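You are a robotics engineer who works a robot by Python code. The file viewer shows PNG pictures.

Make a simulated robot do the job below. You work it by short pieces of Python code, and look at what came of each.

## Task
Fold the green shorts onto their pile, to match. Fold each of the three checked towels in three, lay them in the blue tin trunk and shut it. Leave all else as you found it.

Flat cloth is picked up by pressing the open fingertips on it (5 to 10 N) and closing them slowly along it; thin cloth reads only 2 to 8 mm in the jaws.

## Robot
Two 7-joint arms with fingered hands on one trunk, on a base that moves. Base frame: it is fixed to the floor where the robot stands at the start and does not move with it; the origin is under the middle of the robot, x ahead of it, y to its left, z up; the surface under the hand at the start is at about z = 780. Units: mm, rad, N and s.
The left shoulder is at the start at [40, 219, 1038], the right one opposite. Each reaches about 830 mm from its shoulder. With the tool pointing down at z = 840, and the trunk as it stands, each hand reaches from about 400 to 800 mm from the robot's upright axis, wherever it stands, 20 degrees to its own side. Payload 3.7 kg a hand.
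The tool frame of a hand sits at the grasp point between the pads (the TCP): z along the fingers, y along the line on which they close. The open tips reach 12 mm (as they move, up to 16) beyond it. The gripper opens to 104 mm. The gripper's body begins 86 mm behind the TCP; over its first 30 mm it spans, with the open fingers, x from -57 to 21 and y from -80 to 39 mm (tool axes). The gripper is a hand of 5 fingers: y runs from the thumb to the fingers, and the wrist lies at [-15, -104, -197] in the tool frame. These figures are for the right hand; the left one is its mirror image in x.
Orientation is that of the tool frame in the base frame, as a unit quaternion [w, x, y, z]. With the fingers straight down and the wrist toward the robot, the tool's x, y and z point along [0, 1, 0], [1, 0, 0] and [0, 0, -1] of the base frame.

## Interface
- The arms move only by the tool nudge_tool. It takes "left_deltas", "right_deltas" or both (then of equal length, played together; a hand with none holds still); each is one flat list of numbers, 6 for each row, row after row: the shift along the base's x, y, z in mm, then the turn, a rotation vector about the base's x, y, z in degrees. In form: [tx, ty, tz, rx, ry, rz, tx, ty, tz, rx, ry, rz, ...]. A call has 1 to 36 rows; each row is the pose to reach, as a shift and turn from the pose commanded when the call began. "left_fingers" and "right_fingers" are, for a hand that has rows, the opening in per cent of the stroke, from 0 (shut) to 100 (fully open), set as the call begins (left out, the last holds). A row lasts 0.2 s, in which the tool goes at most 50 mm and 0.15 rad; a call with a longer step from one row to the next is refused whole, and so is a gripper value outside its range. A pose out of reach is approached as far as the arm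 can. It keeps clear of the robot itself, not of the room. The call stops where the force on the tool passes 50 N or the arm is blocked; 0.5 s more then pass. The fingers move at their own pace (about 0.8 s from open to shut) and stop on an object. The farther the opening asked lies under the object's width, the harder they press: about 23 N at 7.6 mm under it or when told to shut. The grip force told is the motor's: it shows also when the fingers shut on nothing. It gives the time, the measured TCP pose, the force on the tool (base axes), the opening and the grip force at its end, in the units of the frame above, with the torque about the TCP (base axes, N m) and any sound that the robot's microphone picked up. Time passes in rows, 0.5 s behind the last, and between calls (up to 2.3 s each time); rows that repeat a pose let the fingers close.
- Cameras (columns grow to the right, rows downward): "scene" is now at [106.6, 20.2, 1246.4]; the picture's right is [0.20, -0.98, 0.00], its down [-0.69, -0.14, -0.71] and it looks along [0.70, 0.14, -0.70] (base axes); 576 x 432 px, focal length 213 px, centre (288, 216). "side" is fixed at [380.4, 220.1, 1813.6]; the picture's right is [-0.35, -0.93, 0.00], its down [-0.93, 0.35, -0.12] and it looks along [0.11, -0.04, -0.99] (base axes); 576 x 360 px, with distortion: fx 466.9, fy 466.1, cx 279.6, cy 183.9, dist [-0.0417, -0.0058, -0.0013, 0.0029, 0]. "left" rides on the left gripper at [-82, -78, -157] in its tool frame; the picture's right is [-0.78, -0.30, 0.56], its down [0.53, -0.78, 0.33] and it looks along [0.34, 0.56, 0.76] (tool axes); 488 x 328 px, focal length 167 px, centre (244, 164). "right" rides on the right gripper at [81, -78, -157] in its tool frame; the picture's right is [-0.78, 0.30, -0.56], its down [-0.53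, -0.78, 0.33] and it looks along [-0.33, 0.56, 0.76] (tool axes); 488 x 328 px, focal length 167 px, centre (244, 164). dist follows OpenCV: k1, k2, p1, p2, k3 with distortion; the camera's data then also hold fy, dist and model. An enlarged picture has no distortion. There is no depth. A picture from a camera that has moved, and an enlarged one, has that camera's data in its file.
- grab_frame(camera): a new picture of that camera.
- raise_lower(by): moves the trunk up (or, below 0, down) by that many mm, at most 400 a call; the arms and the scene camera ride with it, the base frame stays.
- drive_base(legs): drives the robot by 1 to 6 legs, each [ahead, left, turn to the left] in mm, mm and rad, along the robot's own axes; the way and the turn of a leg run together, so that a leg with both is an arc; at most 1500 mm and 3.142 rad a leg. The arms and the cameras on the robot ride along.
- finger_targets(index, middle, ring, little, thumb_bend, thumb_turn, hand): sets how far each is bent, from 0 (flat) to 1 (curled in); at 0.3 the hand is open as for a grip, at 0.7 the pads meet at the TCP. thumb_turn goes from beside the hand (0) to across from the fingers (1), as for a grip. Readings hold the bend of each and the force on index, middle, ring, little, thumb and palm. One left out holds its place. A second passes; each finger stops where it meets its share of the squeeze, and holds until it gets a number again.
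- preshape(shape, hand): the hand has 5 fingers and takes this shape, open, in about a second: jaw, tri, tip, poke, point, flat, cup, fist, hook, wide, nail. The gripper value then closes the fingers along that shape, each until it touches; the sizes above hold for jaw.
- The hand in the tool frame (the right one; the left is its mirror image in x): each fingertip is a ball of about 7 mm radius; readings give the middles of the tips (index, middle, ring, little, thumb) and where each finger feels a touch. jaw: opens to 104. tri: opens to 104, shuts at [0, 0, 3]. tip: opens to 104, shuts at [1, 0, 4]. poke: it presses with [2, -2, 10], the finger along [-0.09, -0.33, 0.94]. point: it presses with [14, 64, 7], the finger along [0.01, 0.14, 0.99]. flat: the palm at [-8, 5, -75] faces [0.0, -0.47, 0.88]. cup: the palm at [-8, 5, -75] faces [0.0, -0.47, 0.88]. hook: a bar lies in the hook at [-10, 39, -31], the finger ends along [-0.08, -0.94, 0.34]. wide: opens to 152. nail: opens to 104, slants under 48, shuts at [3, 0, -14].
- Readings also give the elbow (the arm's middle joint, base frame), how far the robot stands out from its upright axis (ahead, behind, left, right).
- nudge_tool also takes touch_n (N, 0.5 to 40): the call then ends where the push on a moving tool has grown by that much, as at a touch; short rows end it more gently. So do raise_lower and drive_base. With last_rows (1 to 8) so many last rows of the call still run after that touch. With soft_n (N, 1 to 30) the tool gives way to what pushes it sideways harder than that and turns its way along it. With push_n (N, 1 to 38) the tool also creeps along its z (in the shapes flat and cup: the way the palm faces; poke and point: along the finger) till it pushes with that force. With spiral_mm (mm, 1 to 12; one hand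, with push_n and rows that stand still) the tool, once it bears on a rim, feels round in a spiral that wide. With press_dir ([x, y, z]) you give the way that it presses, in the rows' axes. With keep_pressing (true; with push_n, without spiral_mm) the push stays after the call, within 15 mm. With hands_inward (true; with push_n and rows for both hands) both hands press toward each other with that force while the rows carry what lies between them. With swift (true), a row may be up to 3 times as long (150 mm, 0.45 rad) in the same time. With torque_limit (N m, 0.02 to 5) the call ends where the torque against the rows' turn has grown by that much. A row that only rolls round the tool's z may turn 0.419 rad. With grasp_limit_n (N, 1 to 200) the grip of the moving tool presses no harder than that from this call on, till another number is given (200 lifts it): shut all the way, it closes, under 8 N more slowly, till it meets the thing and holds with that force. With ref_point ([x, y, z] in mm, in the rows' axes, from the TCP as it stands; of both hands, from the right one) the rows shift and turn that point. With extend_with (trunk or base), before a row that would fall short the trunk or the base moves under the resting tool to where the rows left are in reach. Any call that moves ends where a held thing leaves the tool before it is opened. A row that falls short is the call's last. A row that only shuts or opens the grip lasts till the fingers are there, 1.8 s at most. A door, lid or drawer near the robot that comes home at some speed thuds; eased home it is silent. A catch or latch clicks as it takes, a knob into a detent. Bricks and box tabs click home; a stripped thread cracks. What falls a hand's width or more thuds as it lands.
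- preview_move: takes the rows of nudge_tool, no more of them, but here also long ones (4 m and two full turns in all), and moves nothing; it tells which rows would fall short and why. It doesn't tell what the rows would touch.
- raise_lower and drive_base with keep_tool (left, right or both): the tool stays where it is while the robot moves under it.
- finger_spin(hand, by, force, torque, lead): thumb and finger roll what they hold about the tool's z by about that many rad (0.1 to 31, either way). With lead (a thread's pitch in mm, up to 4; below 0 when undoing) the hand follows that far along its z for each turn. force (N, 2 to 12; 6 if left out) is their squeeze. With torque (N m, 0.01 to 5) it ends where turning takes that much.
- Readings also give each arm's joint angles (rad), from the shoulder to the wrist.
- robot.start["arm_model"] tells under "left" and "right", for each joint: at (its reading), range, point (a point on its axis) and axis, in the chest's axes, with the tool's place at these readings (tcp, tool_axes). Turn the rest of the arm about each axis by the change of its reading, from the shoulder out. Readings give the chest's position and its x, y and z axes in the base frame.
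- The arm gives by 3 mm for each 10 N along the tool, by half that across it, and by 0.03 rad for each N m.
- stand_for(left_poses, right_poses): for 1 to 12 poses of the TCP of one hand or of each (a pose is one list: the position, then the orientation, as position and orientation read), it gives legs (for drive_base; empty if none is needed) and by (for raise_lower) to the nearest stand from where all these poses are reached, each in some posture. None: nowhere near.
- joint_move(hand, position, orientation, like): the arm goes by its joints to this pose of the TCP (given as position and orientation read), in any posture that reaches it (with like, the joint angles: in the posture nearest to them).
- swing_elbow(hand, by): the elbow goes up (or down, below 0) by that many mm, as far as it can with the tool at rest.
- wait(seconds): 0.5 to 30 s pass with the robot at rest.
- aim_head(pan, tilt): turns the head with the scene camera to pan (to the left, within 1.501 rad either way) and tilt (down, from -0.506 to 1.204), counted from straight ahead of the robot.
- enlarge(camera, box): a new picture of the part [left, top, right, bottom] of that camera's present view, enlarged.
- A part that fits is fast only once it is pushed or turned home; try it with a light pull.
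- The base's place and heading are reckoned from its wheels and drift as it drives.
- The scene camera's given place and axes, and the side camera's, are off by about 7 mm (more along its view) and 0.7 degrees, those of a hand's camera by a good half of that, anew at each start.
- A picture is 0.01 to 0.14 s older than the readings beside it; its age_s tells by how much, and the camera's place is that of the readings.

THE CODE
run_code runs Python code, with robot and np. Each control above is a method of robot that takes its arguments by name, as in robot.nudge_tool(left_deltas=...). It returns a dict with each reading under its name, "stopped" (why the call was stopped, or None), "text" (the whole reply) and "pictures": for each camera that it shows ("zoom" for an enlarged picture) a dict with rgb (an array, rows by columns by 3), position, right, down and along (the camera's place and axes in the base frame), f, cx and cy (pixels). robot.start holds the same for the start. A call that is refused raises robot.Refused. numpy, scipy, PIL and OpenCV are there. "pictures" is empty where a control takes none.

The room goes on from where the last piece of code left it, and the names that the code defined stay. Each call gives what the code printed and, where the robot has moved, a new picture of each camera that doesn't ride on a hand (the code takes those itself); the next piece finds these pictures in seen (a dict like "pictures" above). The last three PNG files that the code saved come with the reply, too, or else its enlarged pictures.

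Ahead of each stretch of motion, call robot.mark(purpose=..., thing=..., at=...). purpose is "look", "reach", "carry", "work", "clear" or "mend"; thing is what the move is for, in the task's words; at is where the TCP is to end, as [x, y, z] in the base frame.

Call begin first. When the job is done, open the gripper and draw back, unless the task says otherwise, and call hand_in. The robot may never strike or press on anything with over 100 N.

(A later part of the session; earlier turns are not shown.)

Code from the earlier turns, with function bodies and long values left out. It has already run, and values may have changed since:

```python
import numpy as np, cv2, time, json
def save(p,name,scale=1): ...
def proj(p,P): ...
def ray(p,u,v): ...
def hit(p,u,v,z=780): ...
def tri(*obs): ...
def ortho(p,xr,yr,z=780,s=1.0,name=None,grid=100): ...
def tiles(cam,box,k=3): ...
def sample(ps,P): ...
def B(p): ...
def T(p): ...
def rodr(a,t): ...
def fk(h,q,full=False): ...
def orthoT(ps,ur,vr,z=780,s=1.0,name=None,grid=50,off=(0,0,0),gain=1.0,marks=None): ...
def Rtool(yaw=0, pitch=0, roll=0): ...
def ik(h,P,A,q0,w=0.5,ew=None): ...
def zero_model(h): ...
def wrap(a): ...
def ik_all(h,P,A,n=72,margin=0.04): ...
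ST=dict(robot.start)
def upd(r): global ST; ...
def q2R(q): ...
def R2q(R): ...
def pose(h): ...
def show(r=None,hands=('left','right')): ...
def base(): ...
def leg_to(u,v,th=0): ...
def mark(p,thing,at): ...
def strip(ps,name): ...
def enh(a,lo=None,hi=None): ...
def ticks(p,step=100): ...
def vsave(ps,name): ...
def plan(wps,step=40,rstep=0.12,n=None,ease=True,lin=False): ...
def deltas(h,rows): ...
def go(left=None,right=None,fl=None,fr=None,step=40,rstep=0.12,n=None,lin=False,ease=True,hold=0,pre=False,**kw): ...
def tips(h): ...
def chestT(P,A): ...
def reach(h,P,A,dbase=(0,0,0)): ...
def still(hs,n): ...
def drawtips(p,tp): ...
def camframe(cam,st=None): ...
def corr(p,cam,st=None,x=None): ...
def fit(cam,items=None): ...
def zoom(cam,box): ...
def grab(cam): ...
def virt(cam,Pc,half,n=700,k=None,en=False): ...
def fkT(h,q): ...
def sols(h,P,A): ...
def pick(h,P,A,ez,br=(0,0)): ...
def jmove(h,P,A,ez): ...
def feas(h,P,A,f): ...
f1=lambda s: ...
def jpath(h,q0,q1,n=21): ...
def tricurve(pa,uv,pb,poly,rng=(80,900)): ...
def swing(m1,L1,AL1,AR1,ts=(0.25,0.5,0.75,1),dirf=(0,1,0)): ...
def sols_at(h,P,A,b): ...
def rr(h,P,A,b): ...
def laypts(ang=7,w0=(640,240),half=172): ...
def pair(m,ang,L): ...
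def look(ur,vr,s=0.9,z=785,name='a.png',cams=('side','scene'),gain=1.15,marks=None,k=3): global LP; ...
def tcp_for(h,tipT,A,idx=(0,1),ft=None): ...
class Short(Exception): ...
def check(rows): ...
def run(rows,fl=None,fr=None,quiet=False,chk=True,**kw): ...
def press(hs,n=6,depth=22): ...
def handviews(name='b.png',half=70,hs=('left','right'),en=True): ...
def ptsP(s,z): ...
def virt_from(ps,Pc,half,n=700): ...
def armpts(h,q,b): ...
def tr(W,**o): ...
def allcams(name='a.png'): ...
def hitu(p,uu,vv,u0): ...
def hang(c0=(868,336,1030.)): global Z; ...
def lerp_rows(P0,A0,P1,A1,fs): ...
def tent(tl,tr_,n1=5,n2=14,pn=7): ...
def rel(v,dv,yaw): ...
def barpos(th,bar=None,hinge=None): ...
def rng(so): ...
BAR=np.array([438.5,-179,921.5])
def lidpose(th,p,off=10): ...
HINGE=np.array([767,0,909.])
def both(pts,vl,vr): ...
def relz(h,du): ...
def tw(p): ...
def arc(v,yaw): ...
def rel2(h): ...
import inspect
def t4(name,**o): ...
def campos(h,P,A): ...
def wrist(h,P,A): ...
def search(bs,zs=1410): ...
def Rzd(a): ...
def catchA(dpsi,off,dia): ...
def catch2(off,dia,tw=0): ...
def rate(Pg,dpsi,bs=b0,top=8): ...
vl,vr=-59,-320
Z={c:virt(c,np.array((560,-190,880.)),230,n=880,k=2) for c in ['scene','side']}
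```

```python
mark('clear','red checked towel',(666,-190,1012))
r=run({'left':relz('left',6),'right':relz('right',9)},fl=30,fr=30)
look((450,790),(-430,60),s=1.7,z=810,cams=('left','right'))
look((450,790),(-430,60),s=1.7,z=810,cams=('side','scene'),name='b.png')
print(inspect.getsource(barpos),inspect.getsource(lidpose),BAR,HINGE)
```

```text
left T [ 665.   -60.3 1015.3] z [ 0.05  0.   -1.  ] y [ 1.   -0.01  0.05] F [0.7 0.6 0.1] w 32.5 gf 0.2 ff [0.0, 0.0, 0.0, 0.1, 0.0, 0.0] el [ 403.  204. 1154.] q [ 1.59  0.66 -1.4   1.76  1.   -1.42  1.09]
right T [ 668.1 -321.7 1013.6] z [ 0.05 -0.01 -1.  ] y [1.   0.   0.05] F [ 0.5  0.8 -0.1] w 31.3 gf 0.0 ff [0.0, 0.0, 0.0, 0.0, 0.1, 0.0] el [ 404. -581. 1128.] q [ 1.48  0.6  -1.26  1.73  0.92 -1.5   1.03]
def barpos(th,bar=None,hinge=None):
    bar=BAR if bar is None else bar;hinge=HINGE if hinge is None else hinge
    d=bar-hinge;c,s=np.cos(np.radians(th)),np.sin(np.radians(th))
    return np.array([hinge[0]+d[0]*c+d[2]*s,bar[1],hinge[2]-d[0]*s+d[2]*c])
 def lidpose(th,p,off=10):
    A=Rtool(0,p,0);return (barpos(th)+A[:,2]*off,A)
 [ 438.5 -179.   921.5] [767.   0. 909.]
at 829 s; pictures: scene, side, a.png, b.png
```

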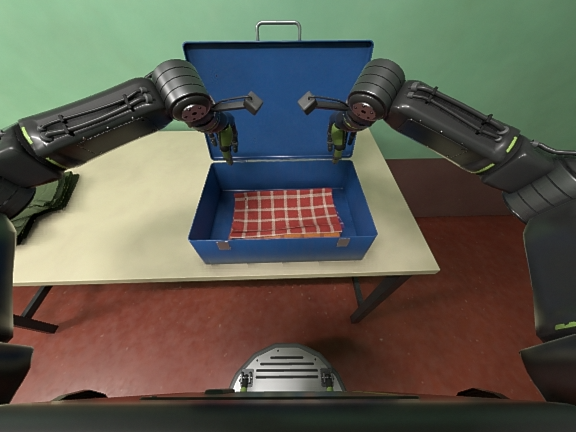

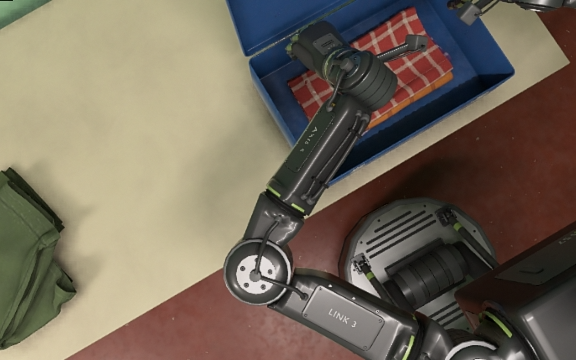

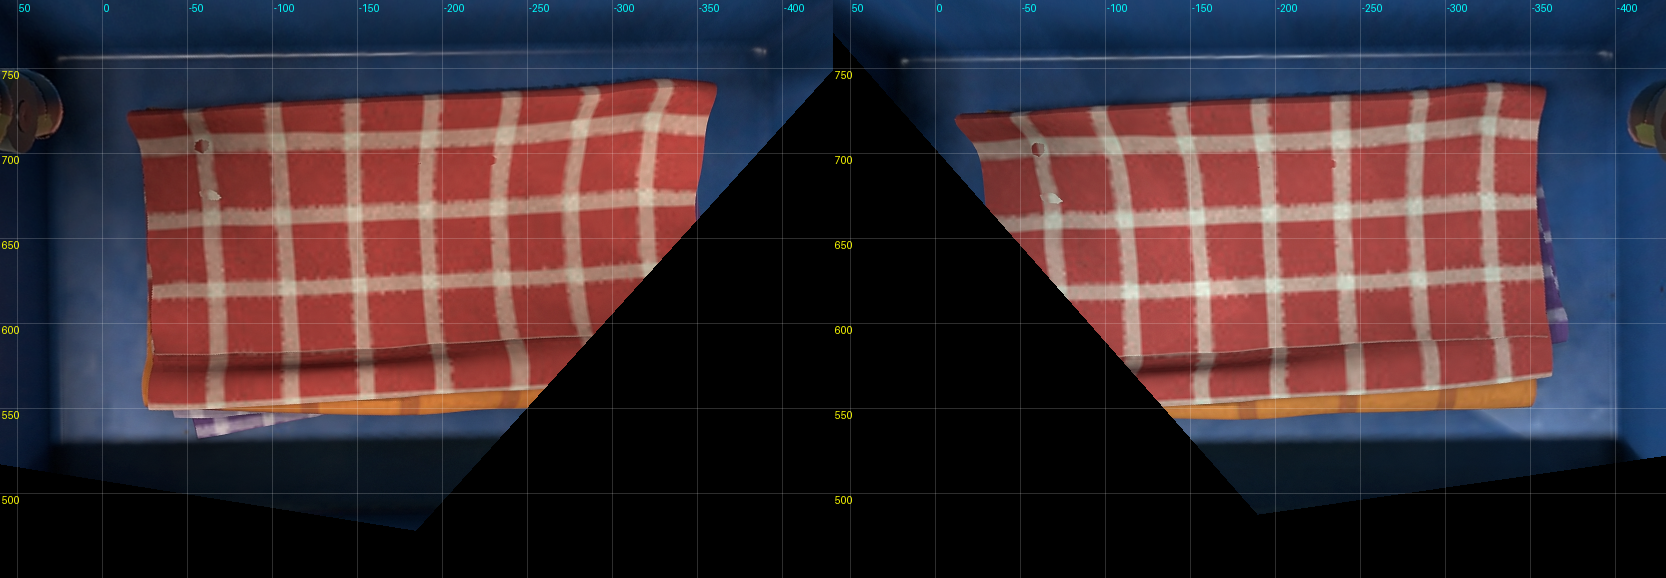

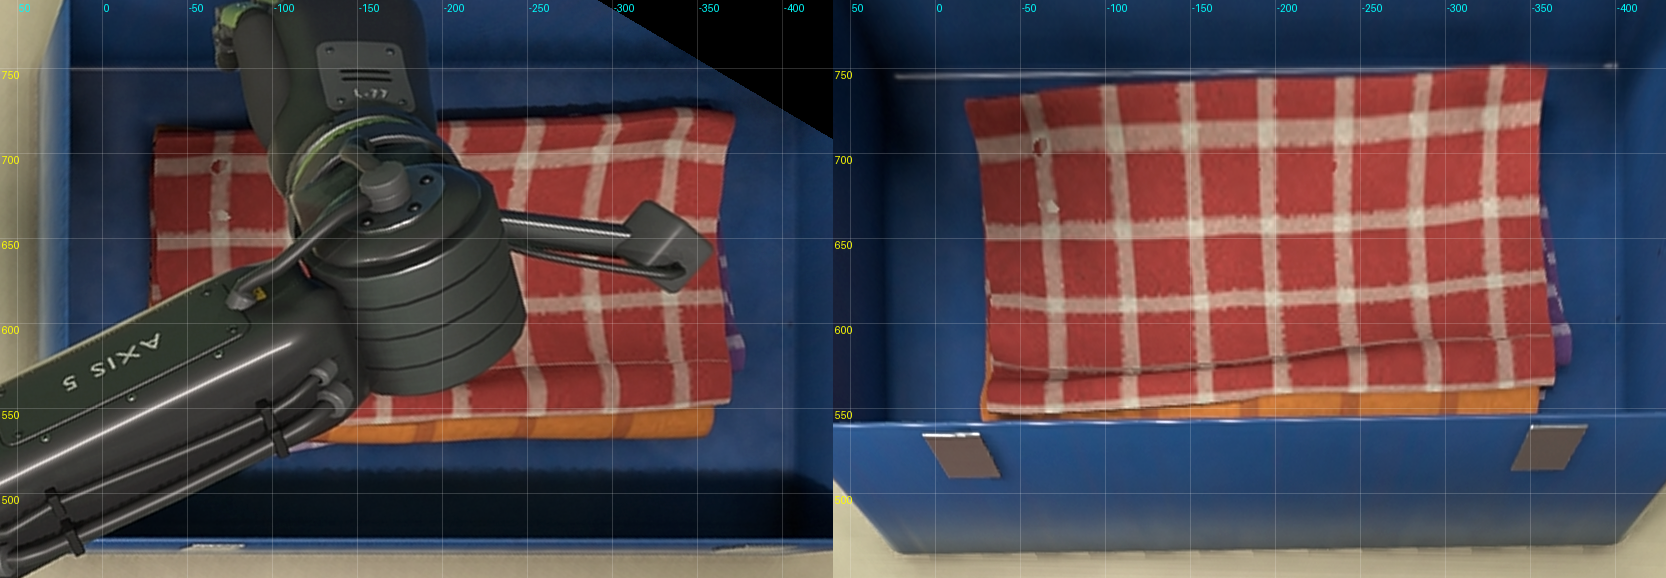

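```python
import linecache
ks=[k for k in linecache.cache if len(linecache.cache[k])>2 and 'lidpose' in ''.join(linecache.cache[k][2]) and not k.endswith('.py')]
print(len(ks))
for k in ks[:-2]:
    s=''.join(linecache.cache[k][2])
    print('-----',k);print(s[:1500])
V={c:virt(c,np.array((864,-185,1215.)),110,n=880,k=5) for c in ['scene']}
vsave(list(V.values()),'a.png')
```

```text
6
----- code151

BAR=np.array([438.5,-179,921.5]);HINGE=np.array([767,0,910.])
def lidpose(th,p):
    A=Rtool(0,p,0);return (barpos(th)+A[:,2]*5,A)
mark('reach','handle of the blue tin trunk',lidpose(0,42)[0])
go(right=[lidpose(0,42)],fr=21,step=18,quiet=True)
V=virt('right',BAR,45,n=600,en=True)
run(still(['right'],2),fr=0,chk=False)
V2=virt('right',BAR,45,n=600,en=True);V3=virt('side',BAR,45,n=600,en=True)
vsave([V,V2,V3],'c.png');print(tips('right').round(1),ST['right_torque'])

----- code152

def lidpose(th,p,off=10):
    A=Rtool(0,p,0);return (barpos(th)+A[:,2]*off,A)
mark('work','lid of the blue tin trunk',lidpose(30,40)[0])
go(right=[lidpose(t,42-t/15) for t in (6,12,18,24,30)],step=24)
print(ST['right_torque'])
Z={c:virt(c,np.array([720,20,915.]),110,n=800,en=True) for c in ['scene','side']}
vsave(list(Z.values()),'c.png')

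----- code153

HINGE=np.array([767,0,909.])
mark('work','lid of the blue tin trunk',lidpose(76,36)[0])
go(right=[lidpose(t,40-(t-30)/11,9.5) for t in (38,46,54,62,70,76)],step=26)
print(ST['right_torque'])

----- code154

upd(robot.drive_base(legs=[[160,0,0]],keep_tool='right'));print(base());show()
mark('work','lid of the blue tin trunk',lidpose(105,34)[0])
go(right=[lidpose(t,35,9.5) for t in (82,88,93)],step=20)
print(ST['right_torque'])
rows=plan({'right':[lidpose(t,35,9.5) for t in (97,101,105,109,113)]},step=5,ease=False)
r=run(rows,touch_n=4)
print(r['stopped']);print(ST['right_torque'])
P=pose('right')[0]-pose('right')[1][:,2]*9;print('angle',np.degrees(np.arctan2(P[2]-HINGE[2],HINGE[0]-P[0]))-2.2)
at 829 s; pictures: a.png
```

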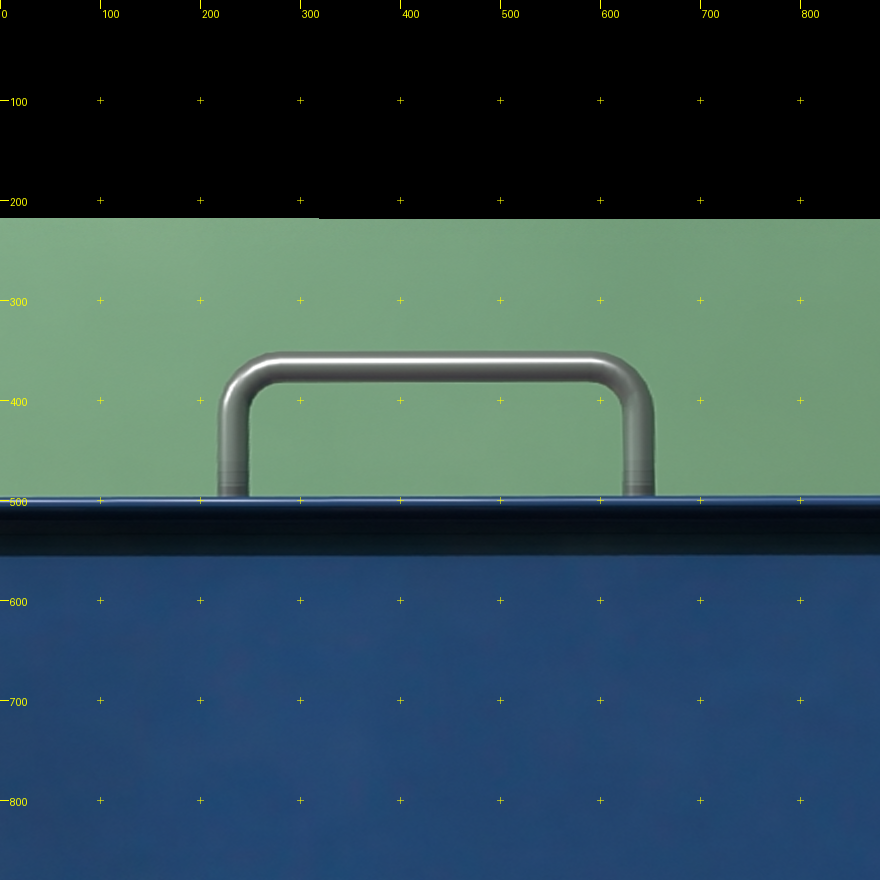

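```python
BAR=np.array([438.5,-181,921.5])
ths=(105,90,75,60,45,30,15,0)
def arcok(h,bs,vbar):
    res=[]
    for t in ths:
        ok=[]
        for p in range(10,56,5):
            P,A=lidpose(t,p,9.5);P=P.copy();P[1]=vbar
            w=wrist(h,P,A)
            s=[k for k in sols_at(h,P,A,bs) if k[0][1]<1.5]
            if len(s)>=2 and (w[0]-bs[0]>230 or abs(w[1]-bs[1])>300): ok.append(p)
        res.append((min(ok),max(ok)) if ok else None)
    return res
for bv in (-190,-100,0,60,130):
  for bu in (40,70,95,120):
    for cz in (1146,1225):
        a=arcok('right',(bu,bv,0,cz),-181)
        if sum(x is None for x in a)<=1: print('R',bu,bv,cz,a)
print(arcok('right',(95,-190,0,1146),-181));print(arcok('right',(135,-190,0,1146),-181));print(arcok('right',(-30,-190,0,1146),-181));print(arcok('right',(0,-190,0,1146),-181))
```

```text
R 40 -190 1146 [None, (25, 55), (10, 55), (10, 55), (10, 55), (10, 55), (10, 25), (10, 20)]
R 40 -190 1225 [(55, 55), (20, 55), (10, 55), (10, 55), (10, 55), (10, 50), (10, 25), (10, 20)]
R 70 -190 1146 [(45, 55), (20, 55), (10, 55), (10, 55), (10, 55), (10, 30), (10, 15), (10, 10)]
R 70 -190 1225 [(35, 55), (10, 55), (10, 55), (10, 55), (10, 55), (10, 30), (10, 15), (10, 10)]
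R 40 -100 1146 [(45, 55), (20, 55), (10, 55), (10, 55), (10, 55), (10, 30), (10, 15), (10, 10)]
R 40 -100 1225 [(40, 55), (10, 55), (10, 55), (10, 55), (10, 55), (10, 30), (10, 20), (10, 20)]
R 70 -100 1225 [(25, 55), (10, 55), (10, 55), (10, 55), (10, 55), (10, 15), None, (10, 10)]
R 40 0 1225 [(30, 55), (10, 55), (10, 55), (10, 55), (10, 55), (10, 15), None, (10, 20)]
R 40 60 1225 [(30, 55), (10, 55), (10, 55), (10, 55), (10, 55), (10, 15), None, (10, 20)]
R 40 130 1146 [(45, 55), (20, 55), (10, 55), (10, 55), (10, 55), (10, 25), (10, 10), (50, 55)]
R 40 130 1225 [(35, 55), (10, 55), (10, 55), (10, 55), (10, 55), (10, 25), (10, 55), (10, 55)]
R 70 130 1225 [(25, 55), (10, 55), (10, 55), (10, 55), (10, 40), (10, 10), (55, 55), (10, 55)]
[(35, 55), (10, 55), (10, 55), (10, 55), (10, 55), (10, 20), None, None]
[(20, 55), (10, 55), (10, 55), (10, 55), (10, 25), None, None, None]
[None, (55, 55), (20, 55), (10, 55), (10, 55), (10, 55), (10, 55), (10, 45)]
[None, (40, 55), (15, 55), (10, 55), (10, 55), (10, 55), (10, 50), (10, 40)]
at 829 s; pictures: none, as the robot has not moved
```

```python
AH=Rtool(0,40,0);bar=np.array((864,-175,1224.))
mark('reach','handle of the blue tin trunk',bar)
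wr=[((690,-295,1110),Rtool(0,15,0)),((728,-240,1225),Rtool(0,30,0)),((780,-190,1284),Rtool(0,39,0)),(bar-48*AH[:,2],AH)]
wl=[((635,10,1035),Rtool(0,6,0)),((585,100,1045),Rtool(0,10,0)),((535,175,1040),Rtool(0,14,0)),((505,215,1030),Rtool(0,16,0))]
r=go(left=wl,right=wr,fr=24,hold=2)
V={c:virt(c,np.array((864,-185,1222.)),75,n=880,k=5) for c in ['scene','right']}
vsave(list(V.values()),'a.png')
```

```text
left T [ 505.2  214.9 1030.1] z [ 0.28 -0.   -0.96] y [0.96 0.   0.28] F [0.1 0.1 0. ] w 32.5 gf 0.0 ff [0.1, 0.0, 0.0, 0.0, 0.0, 0.0] el [  77.  341. 1157.] q [ 1.53  1.83 -1.35  2.27  1.22 -0.88  0.61]
right T [ 830.8 -173.2 1260.1] z [ 0.64  0.   -0.77] y [ 0.77 -0.    0.64] F [ 0.2 -0.6  0.7] w 25.6 gf 0.1 ff [0.0, 0.0, 0.0, 0.1, 0.0, 0.0] el [ 438. -391. 1233.] q [ 1.82 -0.02 -1.26  0.86  0.52 -1.08  0.97]
at 833 s; pictures: scene, side, a.png
```

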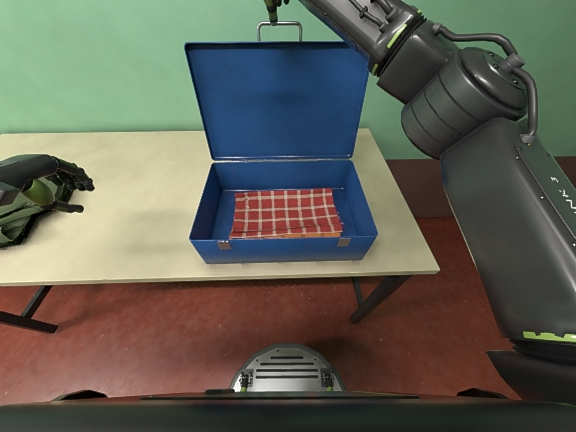

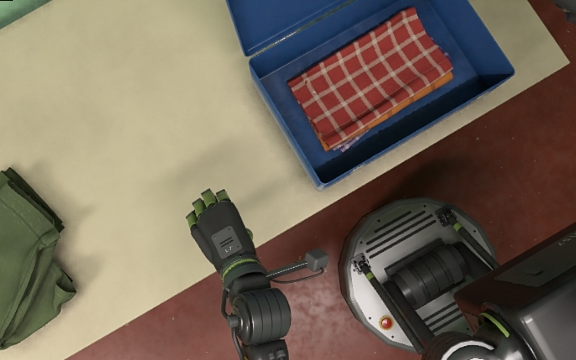

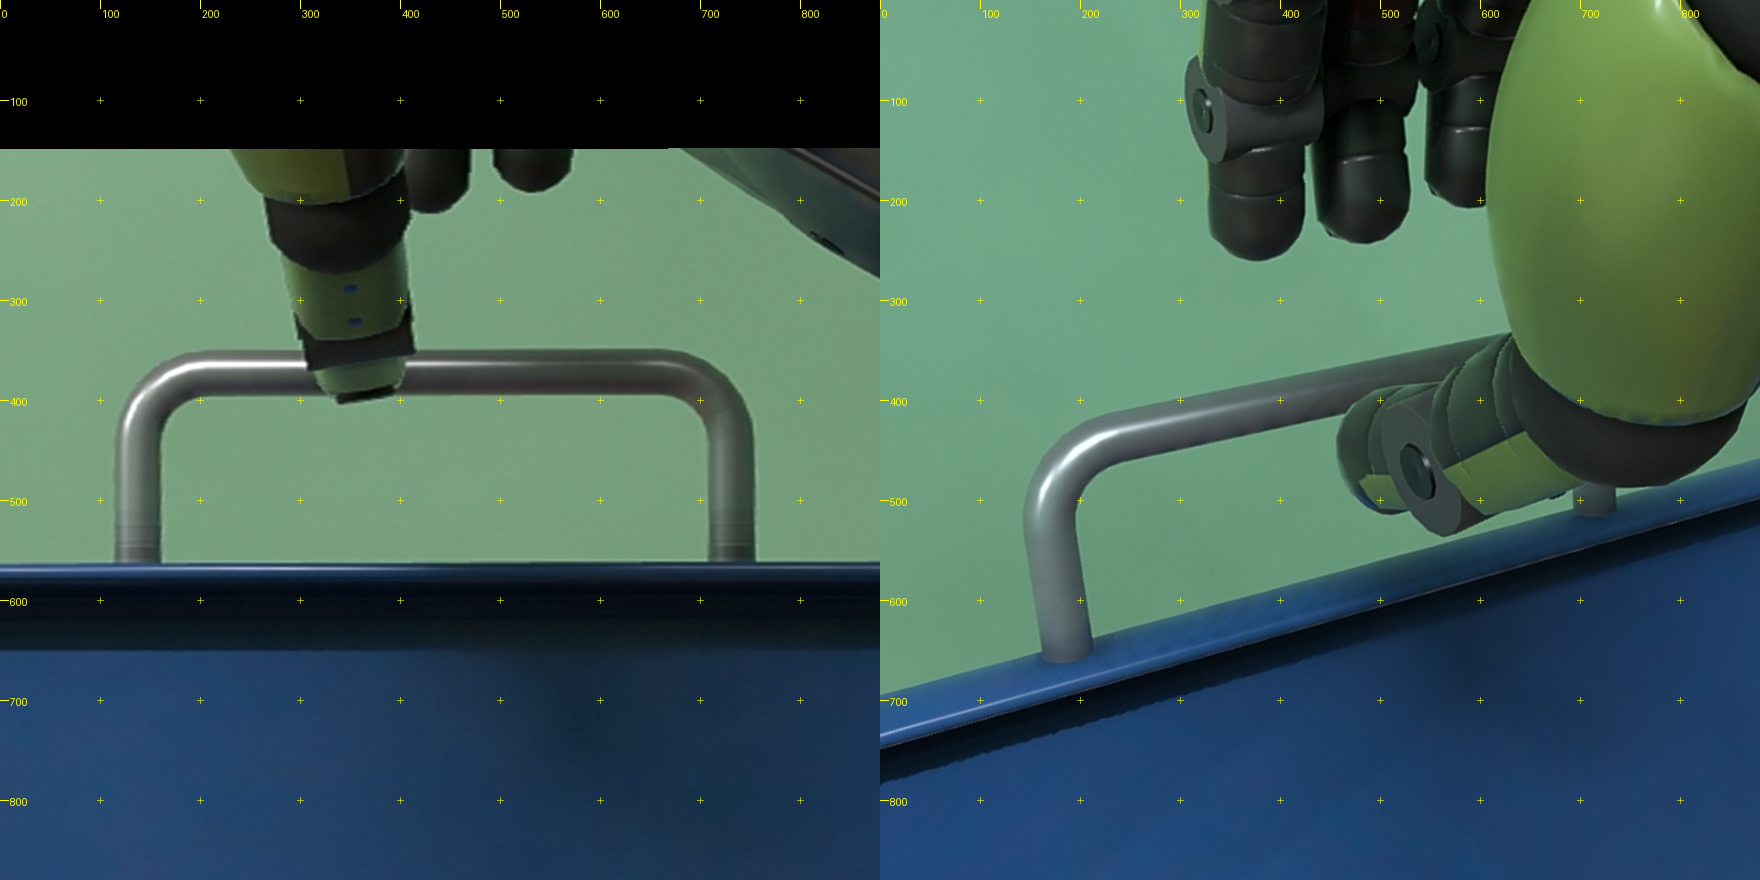

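```python
tp=tips('right')
for c in V:
    print(c,[ (proj(V[c],B(t)).round().tolist(),round(7*V[c]['f']/np.linalg.norm(B(t)-V[c]['position']))) for t in tp])
PA=pose('right')[0]
for dy in (0,10,20,30):
    X,e=tri((V['scene'],160,395+dy),(V['right'],197,458));print(dy,T(X).round(1),e)
for u in (850,855,860,865,870,875):
    a=hitu(V['right'],400,396,u);l1=hitu(V['right'],186,650,u-9);l2=hitu(V['right'],715,505,u-9);s=hitu(V['scene'],440,372,u)
    print(u,a.round(1),'R',np.hypot(a[0]-767,a[2]-909).round(1),'legs',l1.round(1),l2.round(1),'scene z',s[2].round(1))
```

```text
scene [([335.0, 173.0], 42), ([432.0, 170.0], 42), ([536.0, 156.0], 43), ([636.0, 91.0], 43), ([363.0, 349.0], 44)]
right [([382.0, 210.0], 49), ([480.0, 192.0], 47), ([589.0, 164.0], 46), ([709.0, 86.0], 46), ([517.0, 446.0], 53)]
0 [ 854.3 -139.1 1232.3] [1.4, 1.4]
10 [ 856.6 -139.4 1230.6] [2.0, 2.0]
20 [ 858.8 -139.5 1229. ] [2.6, 2.6]
30 [ 861.  -139.8 1227.3] [3.2, 3.2]
850 [ 850.  -171.3 1238.9] R 340.2 legs [ 841.  -132.3 1209.6] [ 841.  -226.6 1210.6] scene z 1236.0
855 [ 855.  -173.6 1236.3] R 339.0 legs [ 846.  -133.5 1206. ] [ 846.  -230.6 1207.1] scene z 1235.2
860 [ 860.  -175.8 1233.8] R 337.9 legs [ 851.  -134.7 1202.5] [ 851.  -234.6 1203.6] scene z 1234.4
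865 [ 865.  -178.1 1231.3] R 336.8 legs [ 856. -136. 1199.] [ 856.  -238.6 1200.1] scene z 1233.6
870 [ 870.  -180.3 1228.7] R 335.9 legs [ 861.  -137.2 1195.4] [ 861.  -242.6 1196.6] scene z 1232.8
875 [ 875.  -182.6 1226.2] R 335.1 legs [ 866.  -138.4 1191.9] [ 866.  -246.7 1193.1] scene z 1232.0
at 833 s; pictures: none, as the robot has not moved
```

```python
BAR=np.array([442.5,-175,921.5]);HINGE=np.array([776,0,911.])
bar=np.array((860,-175,1234.));th0=np.degrees(np.arctan2(bar[2]-HINGE[2],HINGE[0]-bar[0])-np.arctan2(BAR[2]-HINGE[2],HINGE[0]-BAR[0]));print(th0,barpos(th0))
r=go(right=[(bar-20*AH[:,2],AH),(bar+6*AH[:,2],AH)],fr=22,step=14,hold=1)
V1=virt('right',bar,45,n=600,en=True)
run(still(['right'],3),fr=0,chk=False)
V2=virt('right',bar,45,n=600,en=True);V3=virt('scene',bar,45,n=600,en=True)
vsave([V1,V2,V3],'c.png');print(tips('right').round(1),ST['right_torque'])
```

```text
102.77421983097238 [ 859.98020146 -175.         1233.92386992]
right T [ 866.  -176.7 1229.8] z [ 0.64  0.01 -0.77] y [0.77 0.   0.64] F [ 1.2  0.3 -0.3] w 22.9 gf 0.0 ff [0.1, 0.0, 0.1, 0.0, 0.1, 0.0] el [ 437. -373. 1232.] q [ 1.83 -0.07 -1.42  0.65  0.63 -0.89  0.98]
right T [ 865.4 -177.1 1227.9] z [ 0.64  0.   -0.77] y [0.77 0.01 0.64] F [-4.2  0.2 -0.1] w 1.3 gf 23.1 ff [0.0, 0.1, 0.3, 4.9, 21.8, 0.0] el [ 436. -373. 1230.] q [ 1.83 -0.07 -1.42  0.66  0.62 -0.9   0.98]
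[[ 868.6 -172.5 1227.8]
 [ 867.4 -186.7 1227.7]
 [ 868.  -205.8 1229.1]
 [ 862.9 -220.2 1241. ]
 [ 861.9 -178.1 1222.3]] [-0.19, -0.11, 0.08]
at 837 s; pictures: scene, side, c.png
```

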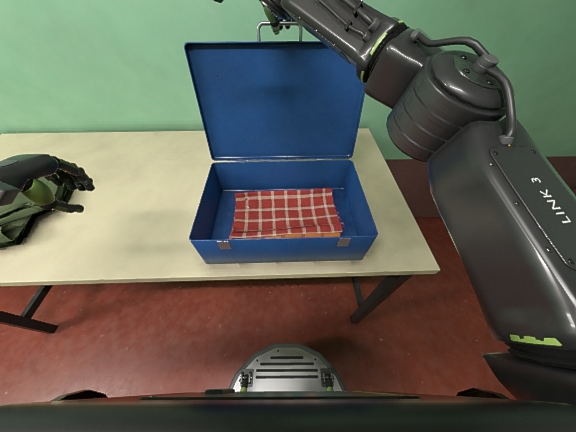

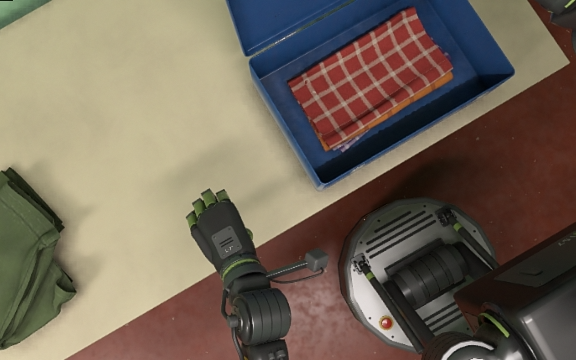

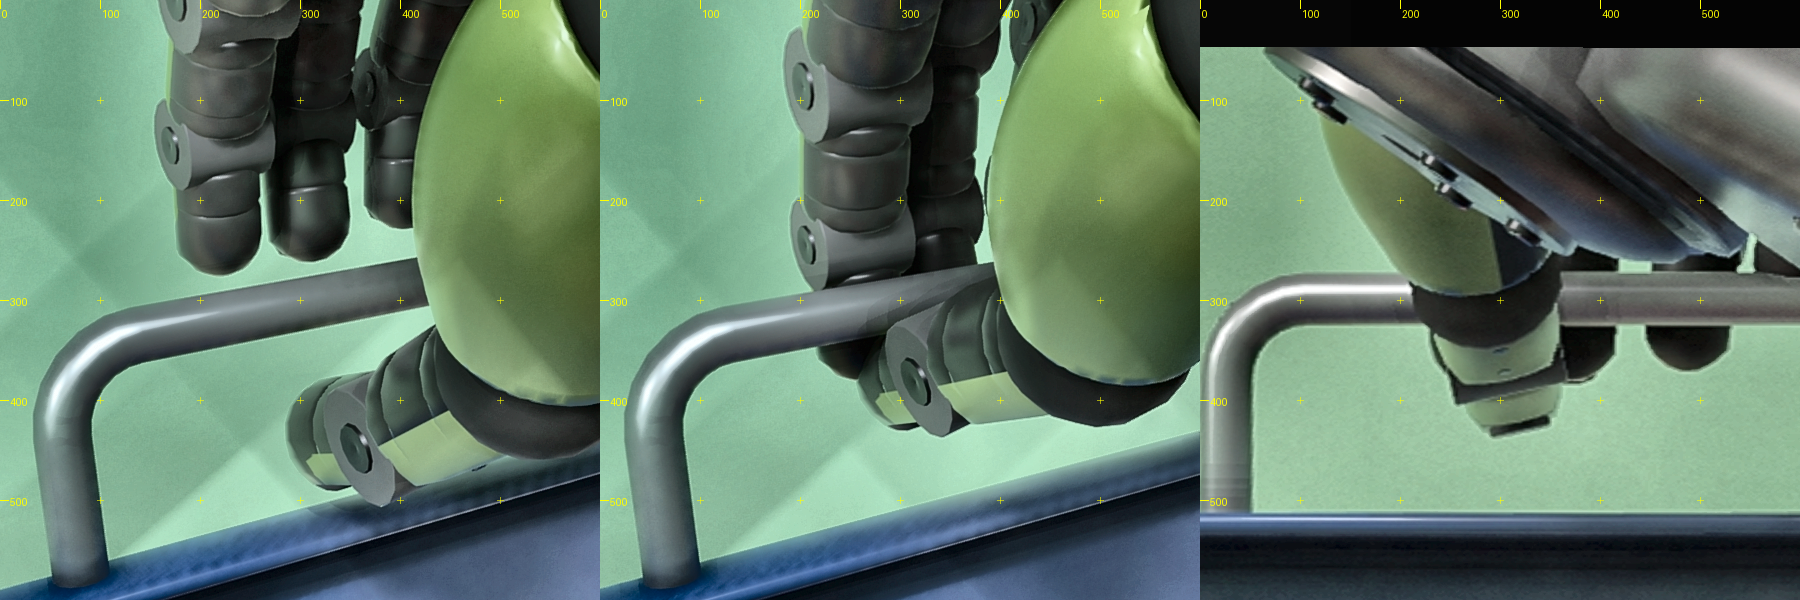

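```python
BAR[1]=-176.5
mark('work','lid of the blue tin trunk',lidpose(62,38,9)[0])
r=go(right=[lidpose(t,p,9) for t,p in ((97,40),(90,39),(83,39),(76,38),(69,38),(62,38))],step=22)
print(ST['right_torque'])
V2=virt('right',barpos(62),45,n=600,en=True);vsave([V2],'c.png')
```

```text
right T [ 635.9 -178.7 1203.2] z [ 0.61 -0.01 -0.79] y [0.79 0.   0.61] F [  4.6  -2.5 -10.5] w 0.3 gf 23.2 ff [0.0, 0.0, 2.9, 7.2, 24.4, 0.0] el [ 426. -481. 1248.] q [ 1.89  0.28 -1.41  1.87  0.62 -1.67  1.44]
[-0.32, -0.16, 0.11]
at 840 s; pictures: scene, side, c.png
```

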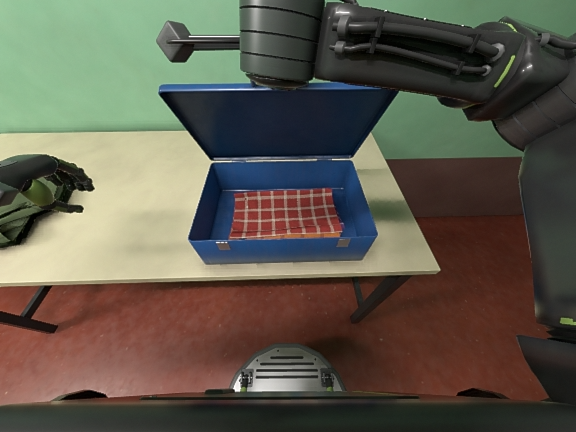

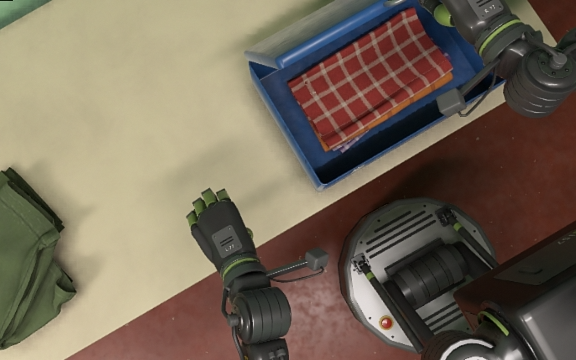

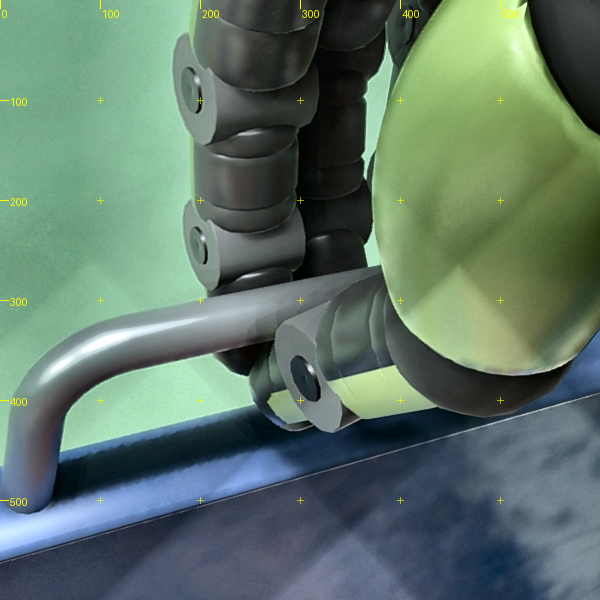

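```python
HINGE=np.array([777,0,910.]);BAR=np.array([446.5,-178.5,920.5])
print(lidpose(62,38,9)[0],lidpose(58,38,9)[0])
r=go(right=[lidpose(58,38,9)],n=3,hold=1)
print(ST['right_torque'])
if np.linalg.norm(ST['right_force'])<9:
    r=upd(robot.drive_base(legs=[[-125,0,0]],keep_tool='right'));print(r['stopped'],base());show()
V2=virt('right',barpos(58),45,n=600,en=True);vsave([V2],'c.png')
```

```text
[ 636.6515515  -178.5        1199.65153407] [ 616.30714146 -178.5        1188.75195127]
right T [ 613.7 -179.1 1190.5] z [ 0.62  0.   -0.79] y [ 0.79 -0.    0.62] F [ 2.2 -2.7 -7.3] w 0.6 gf 22.5 ff [0.0, 0.1, 2.5, 7.0, 22.9, 0.0] el [ 425. -485. 1242.] q [ 1.87  0.29 -1.41  1.95  0.61 -1.73  1.5 ]
[-0.28, -0.14, 0.1]
Traceback (most recent call last):
  File "code263", line 5, in <module>
    if np.linalg.norm(ST['right_force'])<9:
                      ~~^^^^^^^^^^^^^^^
KeyError: 'right_force'
at 841 s; pictures: scene, side
```

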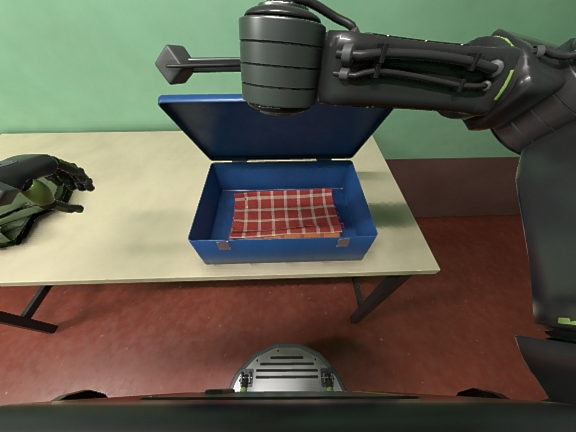

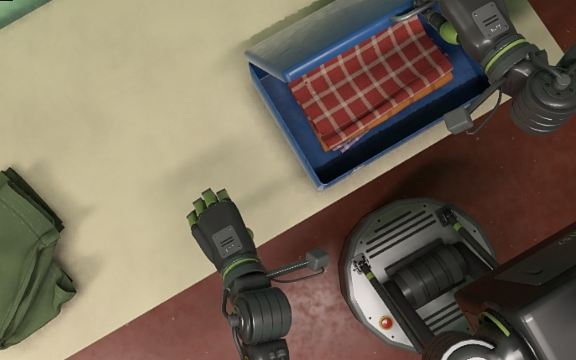

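```python
r=go(right=[lidpose(54,38,14)],n=3,hold=1)
r=upd(robot.drive_base(legs=[[-125,0,0]],keep_tool='right'));print(r['stopped'],base());show()
V2=virt('right',barpos(54),45,n=600,en=True);vsave([V2],'c.png')
print(lidpose(54,38,14)[0])
```

```text
right T [ 598.8 -178.8 1176.6] z [ 0.62  0.   -0.79] y [ 0.79 -0.01  0.62] F [-2.5 -3.8 -0.5] w 0.2 gf 23.1 ff [0.0, 0.1, 1.5, 5.8, 0.0, 0.0] el [ 426. -484. 1239.] q [ 1.86  0.28 -1.43  2.02  0.6  -1.77  1.55]
None (array([ -29.6, -189.1]), -0.014, 1147.6)
left T [ 380.5  216.4 1029.8] z [ 0.28 -0.   -0.96] y [0.96 0.   0.28] F [-0.   0.5 -0.7] w 32.5 gf 0.0 ff [0.0, 0.0, 0.1, 0.1, 0.0, 0.0] el [ -46.  344. 1157.] q [ 1.52  1.83 -1.36  2.27  1.21 -0.88  0.61]
right T [ 600.7 -173.8 1174.3] z [ 0.61  0.01 -0.79] y [ 0.79 -0.    0.61] F [-0.2 -2.  -2.4] w 0.1 gf 22.9 ff [0.1, 0.0, 0.4, 3.4, 0.0, 0.0] el [ 315. -470. 1218.] q [ 1.8   0.25 -1.47  1.58  0.52 -1.39  1.38]
[ 599.85091321 -178.5        1172.51971124]
at 845 s; pictures: scene, side, c.png
```

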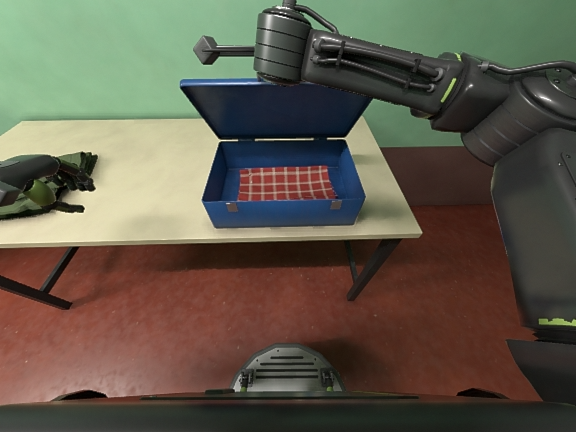

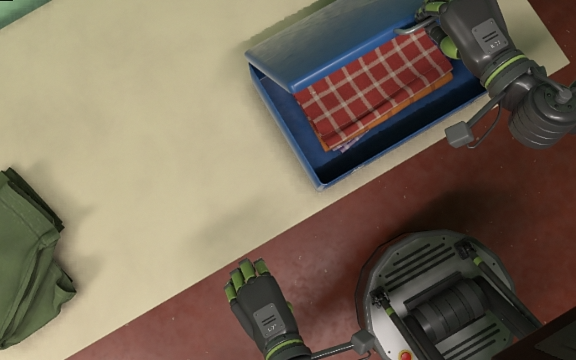

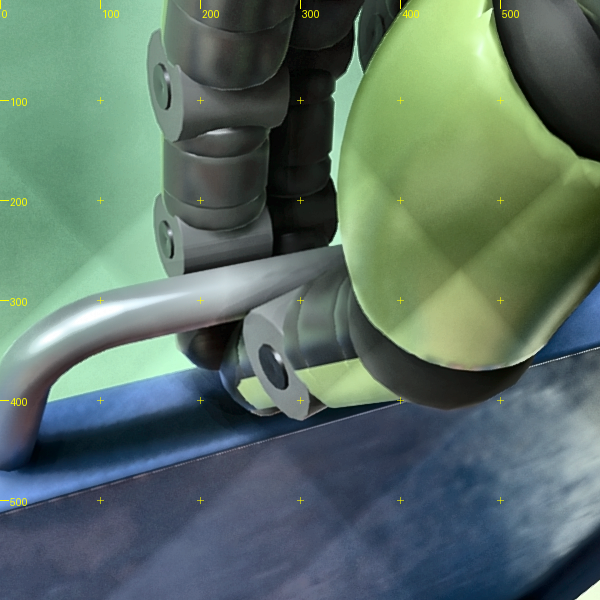

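```python
look((420,820),(-450,80),s=1.65,z=911,cams=('side','scene'),name='a.png',k=5)
b2=tuple(base()[0])+(0,1147)
for t,p in ((45,38),(30,38),(15,38),(0,38),(0,30)):
    P,A=lidpose(t,p,10);print(t,P.round(),rng(sols_at('right',P,A,b2)))
go(right=[lidpose(t,38,10) for t in (45,36,27,18,9,0)],step=22,pre=True)
```

```text
45 [ 557. -178. 1143.] (15, 989, 1400, np.float64(0.29))
30 [ 502. -178. 1076.] (15, 925, 1387, np.float64(0.3))
15 [ 467. -178.  998.] (13, 907, 1339, np.float64(0.29))
0 [ 453. -178.  913.] (10, 916, 1237, np.float64(0.3))
0 [ 452. -178.  912.] (12, 879, 1263, np.float64(0.3))
16 rows: every row is in reach
right fingertips at the last pose, as now bent (base frame): [[479.0, -97.0, 913.0], [480.0, -111.0, 913.0], [479.0, -127.0, 913.0], [482.0, -144.0, 927.0], [474.0, -102.0, 909.0]]
at 845 s; pictures: scene, side, a.png
```

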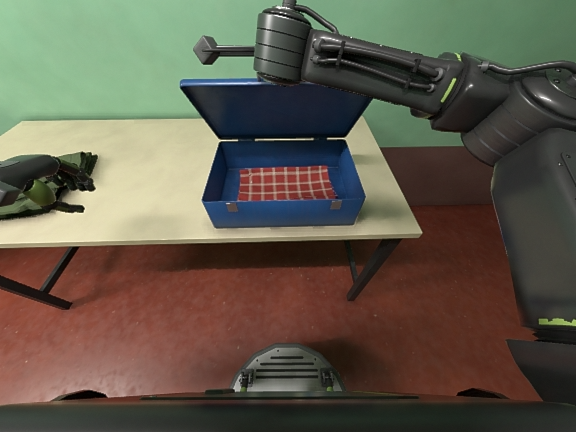

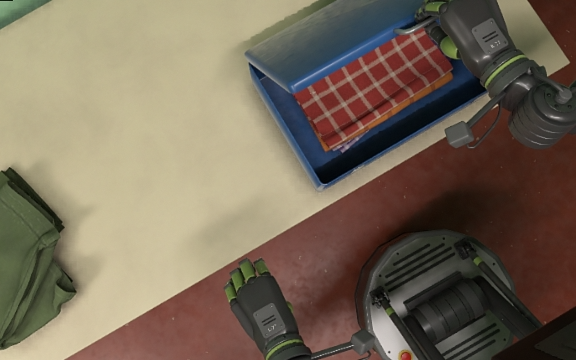

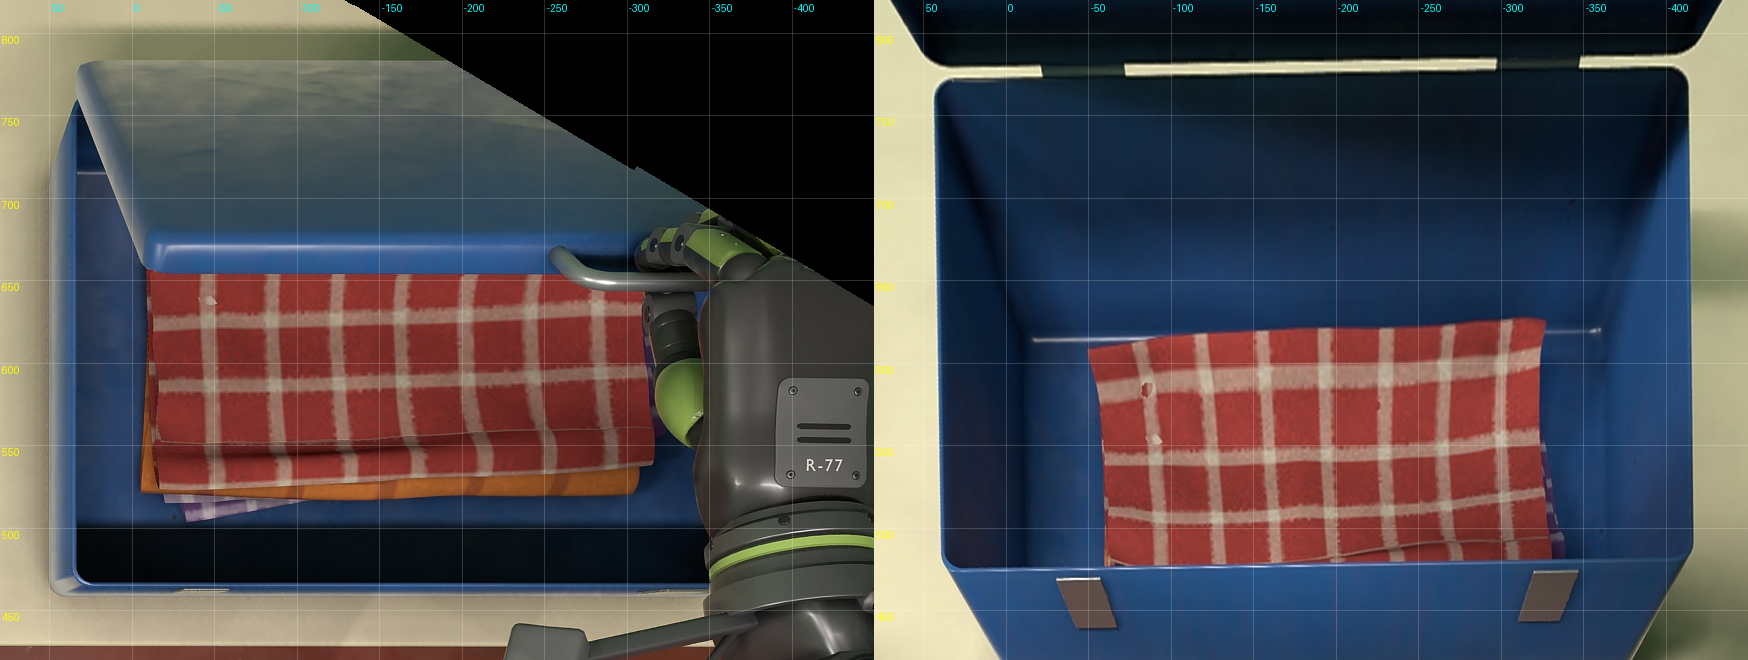

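```python
P,A=pose('right')
for px in ((150,301),(220,289)):
    o,d=ray(V2,*px);o=A.T@(T(o)-P);d=A.T@T(d)
    for y in (-2,0,2):
        X=o+d*(y-o[1])/d[1];Xw=P+A@X;print(px,X.round(1),Xw.round(1),np.hypot(Xw[0]-778,Xw[2]-911).round(1))
print([k for k in ST if k.startswith('right')])
```

```text
(150, 301) [ 22.   -2.  -21.9] [ 585.6 -152.  1190.7] 339.5
(150, 301) [ 20.4   0.  -18.3] [ 589.4 -153.6 1189. ] 336.0
(150, 301) [ 18.8   2.  -14.7] [ 593.2 -155.2 1187.4] 332.5
(220, 289) [ 11.4  -2.  -21.6] [ 585.9 -162.6 1190.2] 339.0
(220, 289) [  9.6   0.  -17.9] [ 589.7 -164.5 1188.6] 335.4
(220, 289) [  7.7   2.  -14.3] [ 593.5 -166.3 1186.9] 332.0
['right_position', 'right_orientation', 'right_ft_force', 'right_torque', 'right_width', 'right_gripper_force', 'right_shape', 'right_bend', 'right_finger forces', 'right_fingertips', 'right_joint angles', 'right_elbow', 'right_mean force', "right joints allow a turn about the tool's z of", 'right_touch']
at 845 s; pictures: none, as the robot has not moved
```

```python
HINGE=np.array([778,0,911.]);BAR=np.array([444.5,-175.5,921.])
mark('work','lid of the blue tin trunk',lidpose(0,38,14)[0])
r=go(right=[lidpose(t,38,14.5) for t in (46,38,30,22,14,9,5)],step=21)
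print(ST['right_torque'],lidpose(5,38,14.5)[0])
V2=virt('right',barpos(5),60,n=600,en=True);V3=virt('scene',np.array((470,-185,915.)),260,n=1100,k=3);vsave([V2,V3],'c.png')
```

```text
right T [ 455.2 -176.2  938. ] z [ 0.62 -0.   -0.79] y [0.79 0.01 0.62] F [ 4.3 -0.7 -4.3] w 0.1 gf 23.0 ff [0.1, 0.0, 1.2, 4.6, 0.0, 0.1] el [ 319. -469. 1099.] q [ 1.44  0.25 -1.87  2.08  0.05 -1.8   1.86]
[-0.13, -0.08, 0.22] [ 455.56771701 -175.5         938.60223126]
at 848 s; pictures: scene, side, c.png
```

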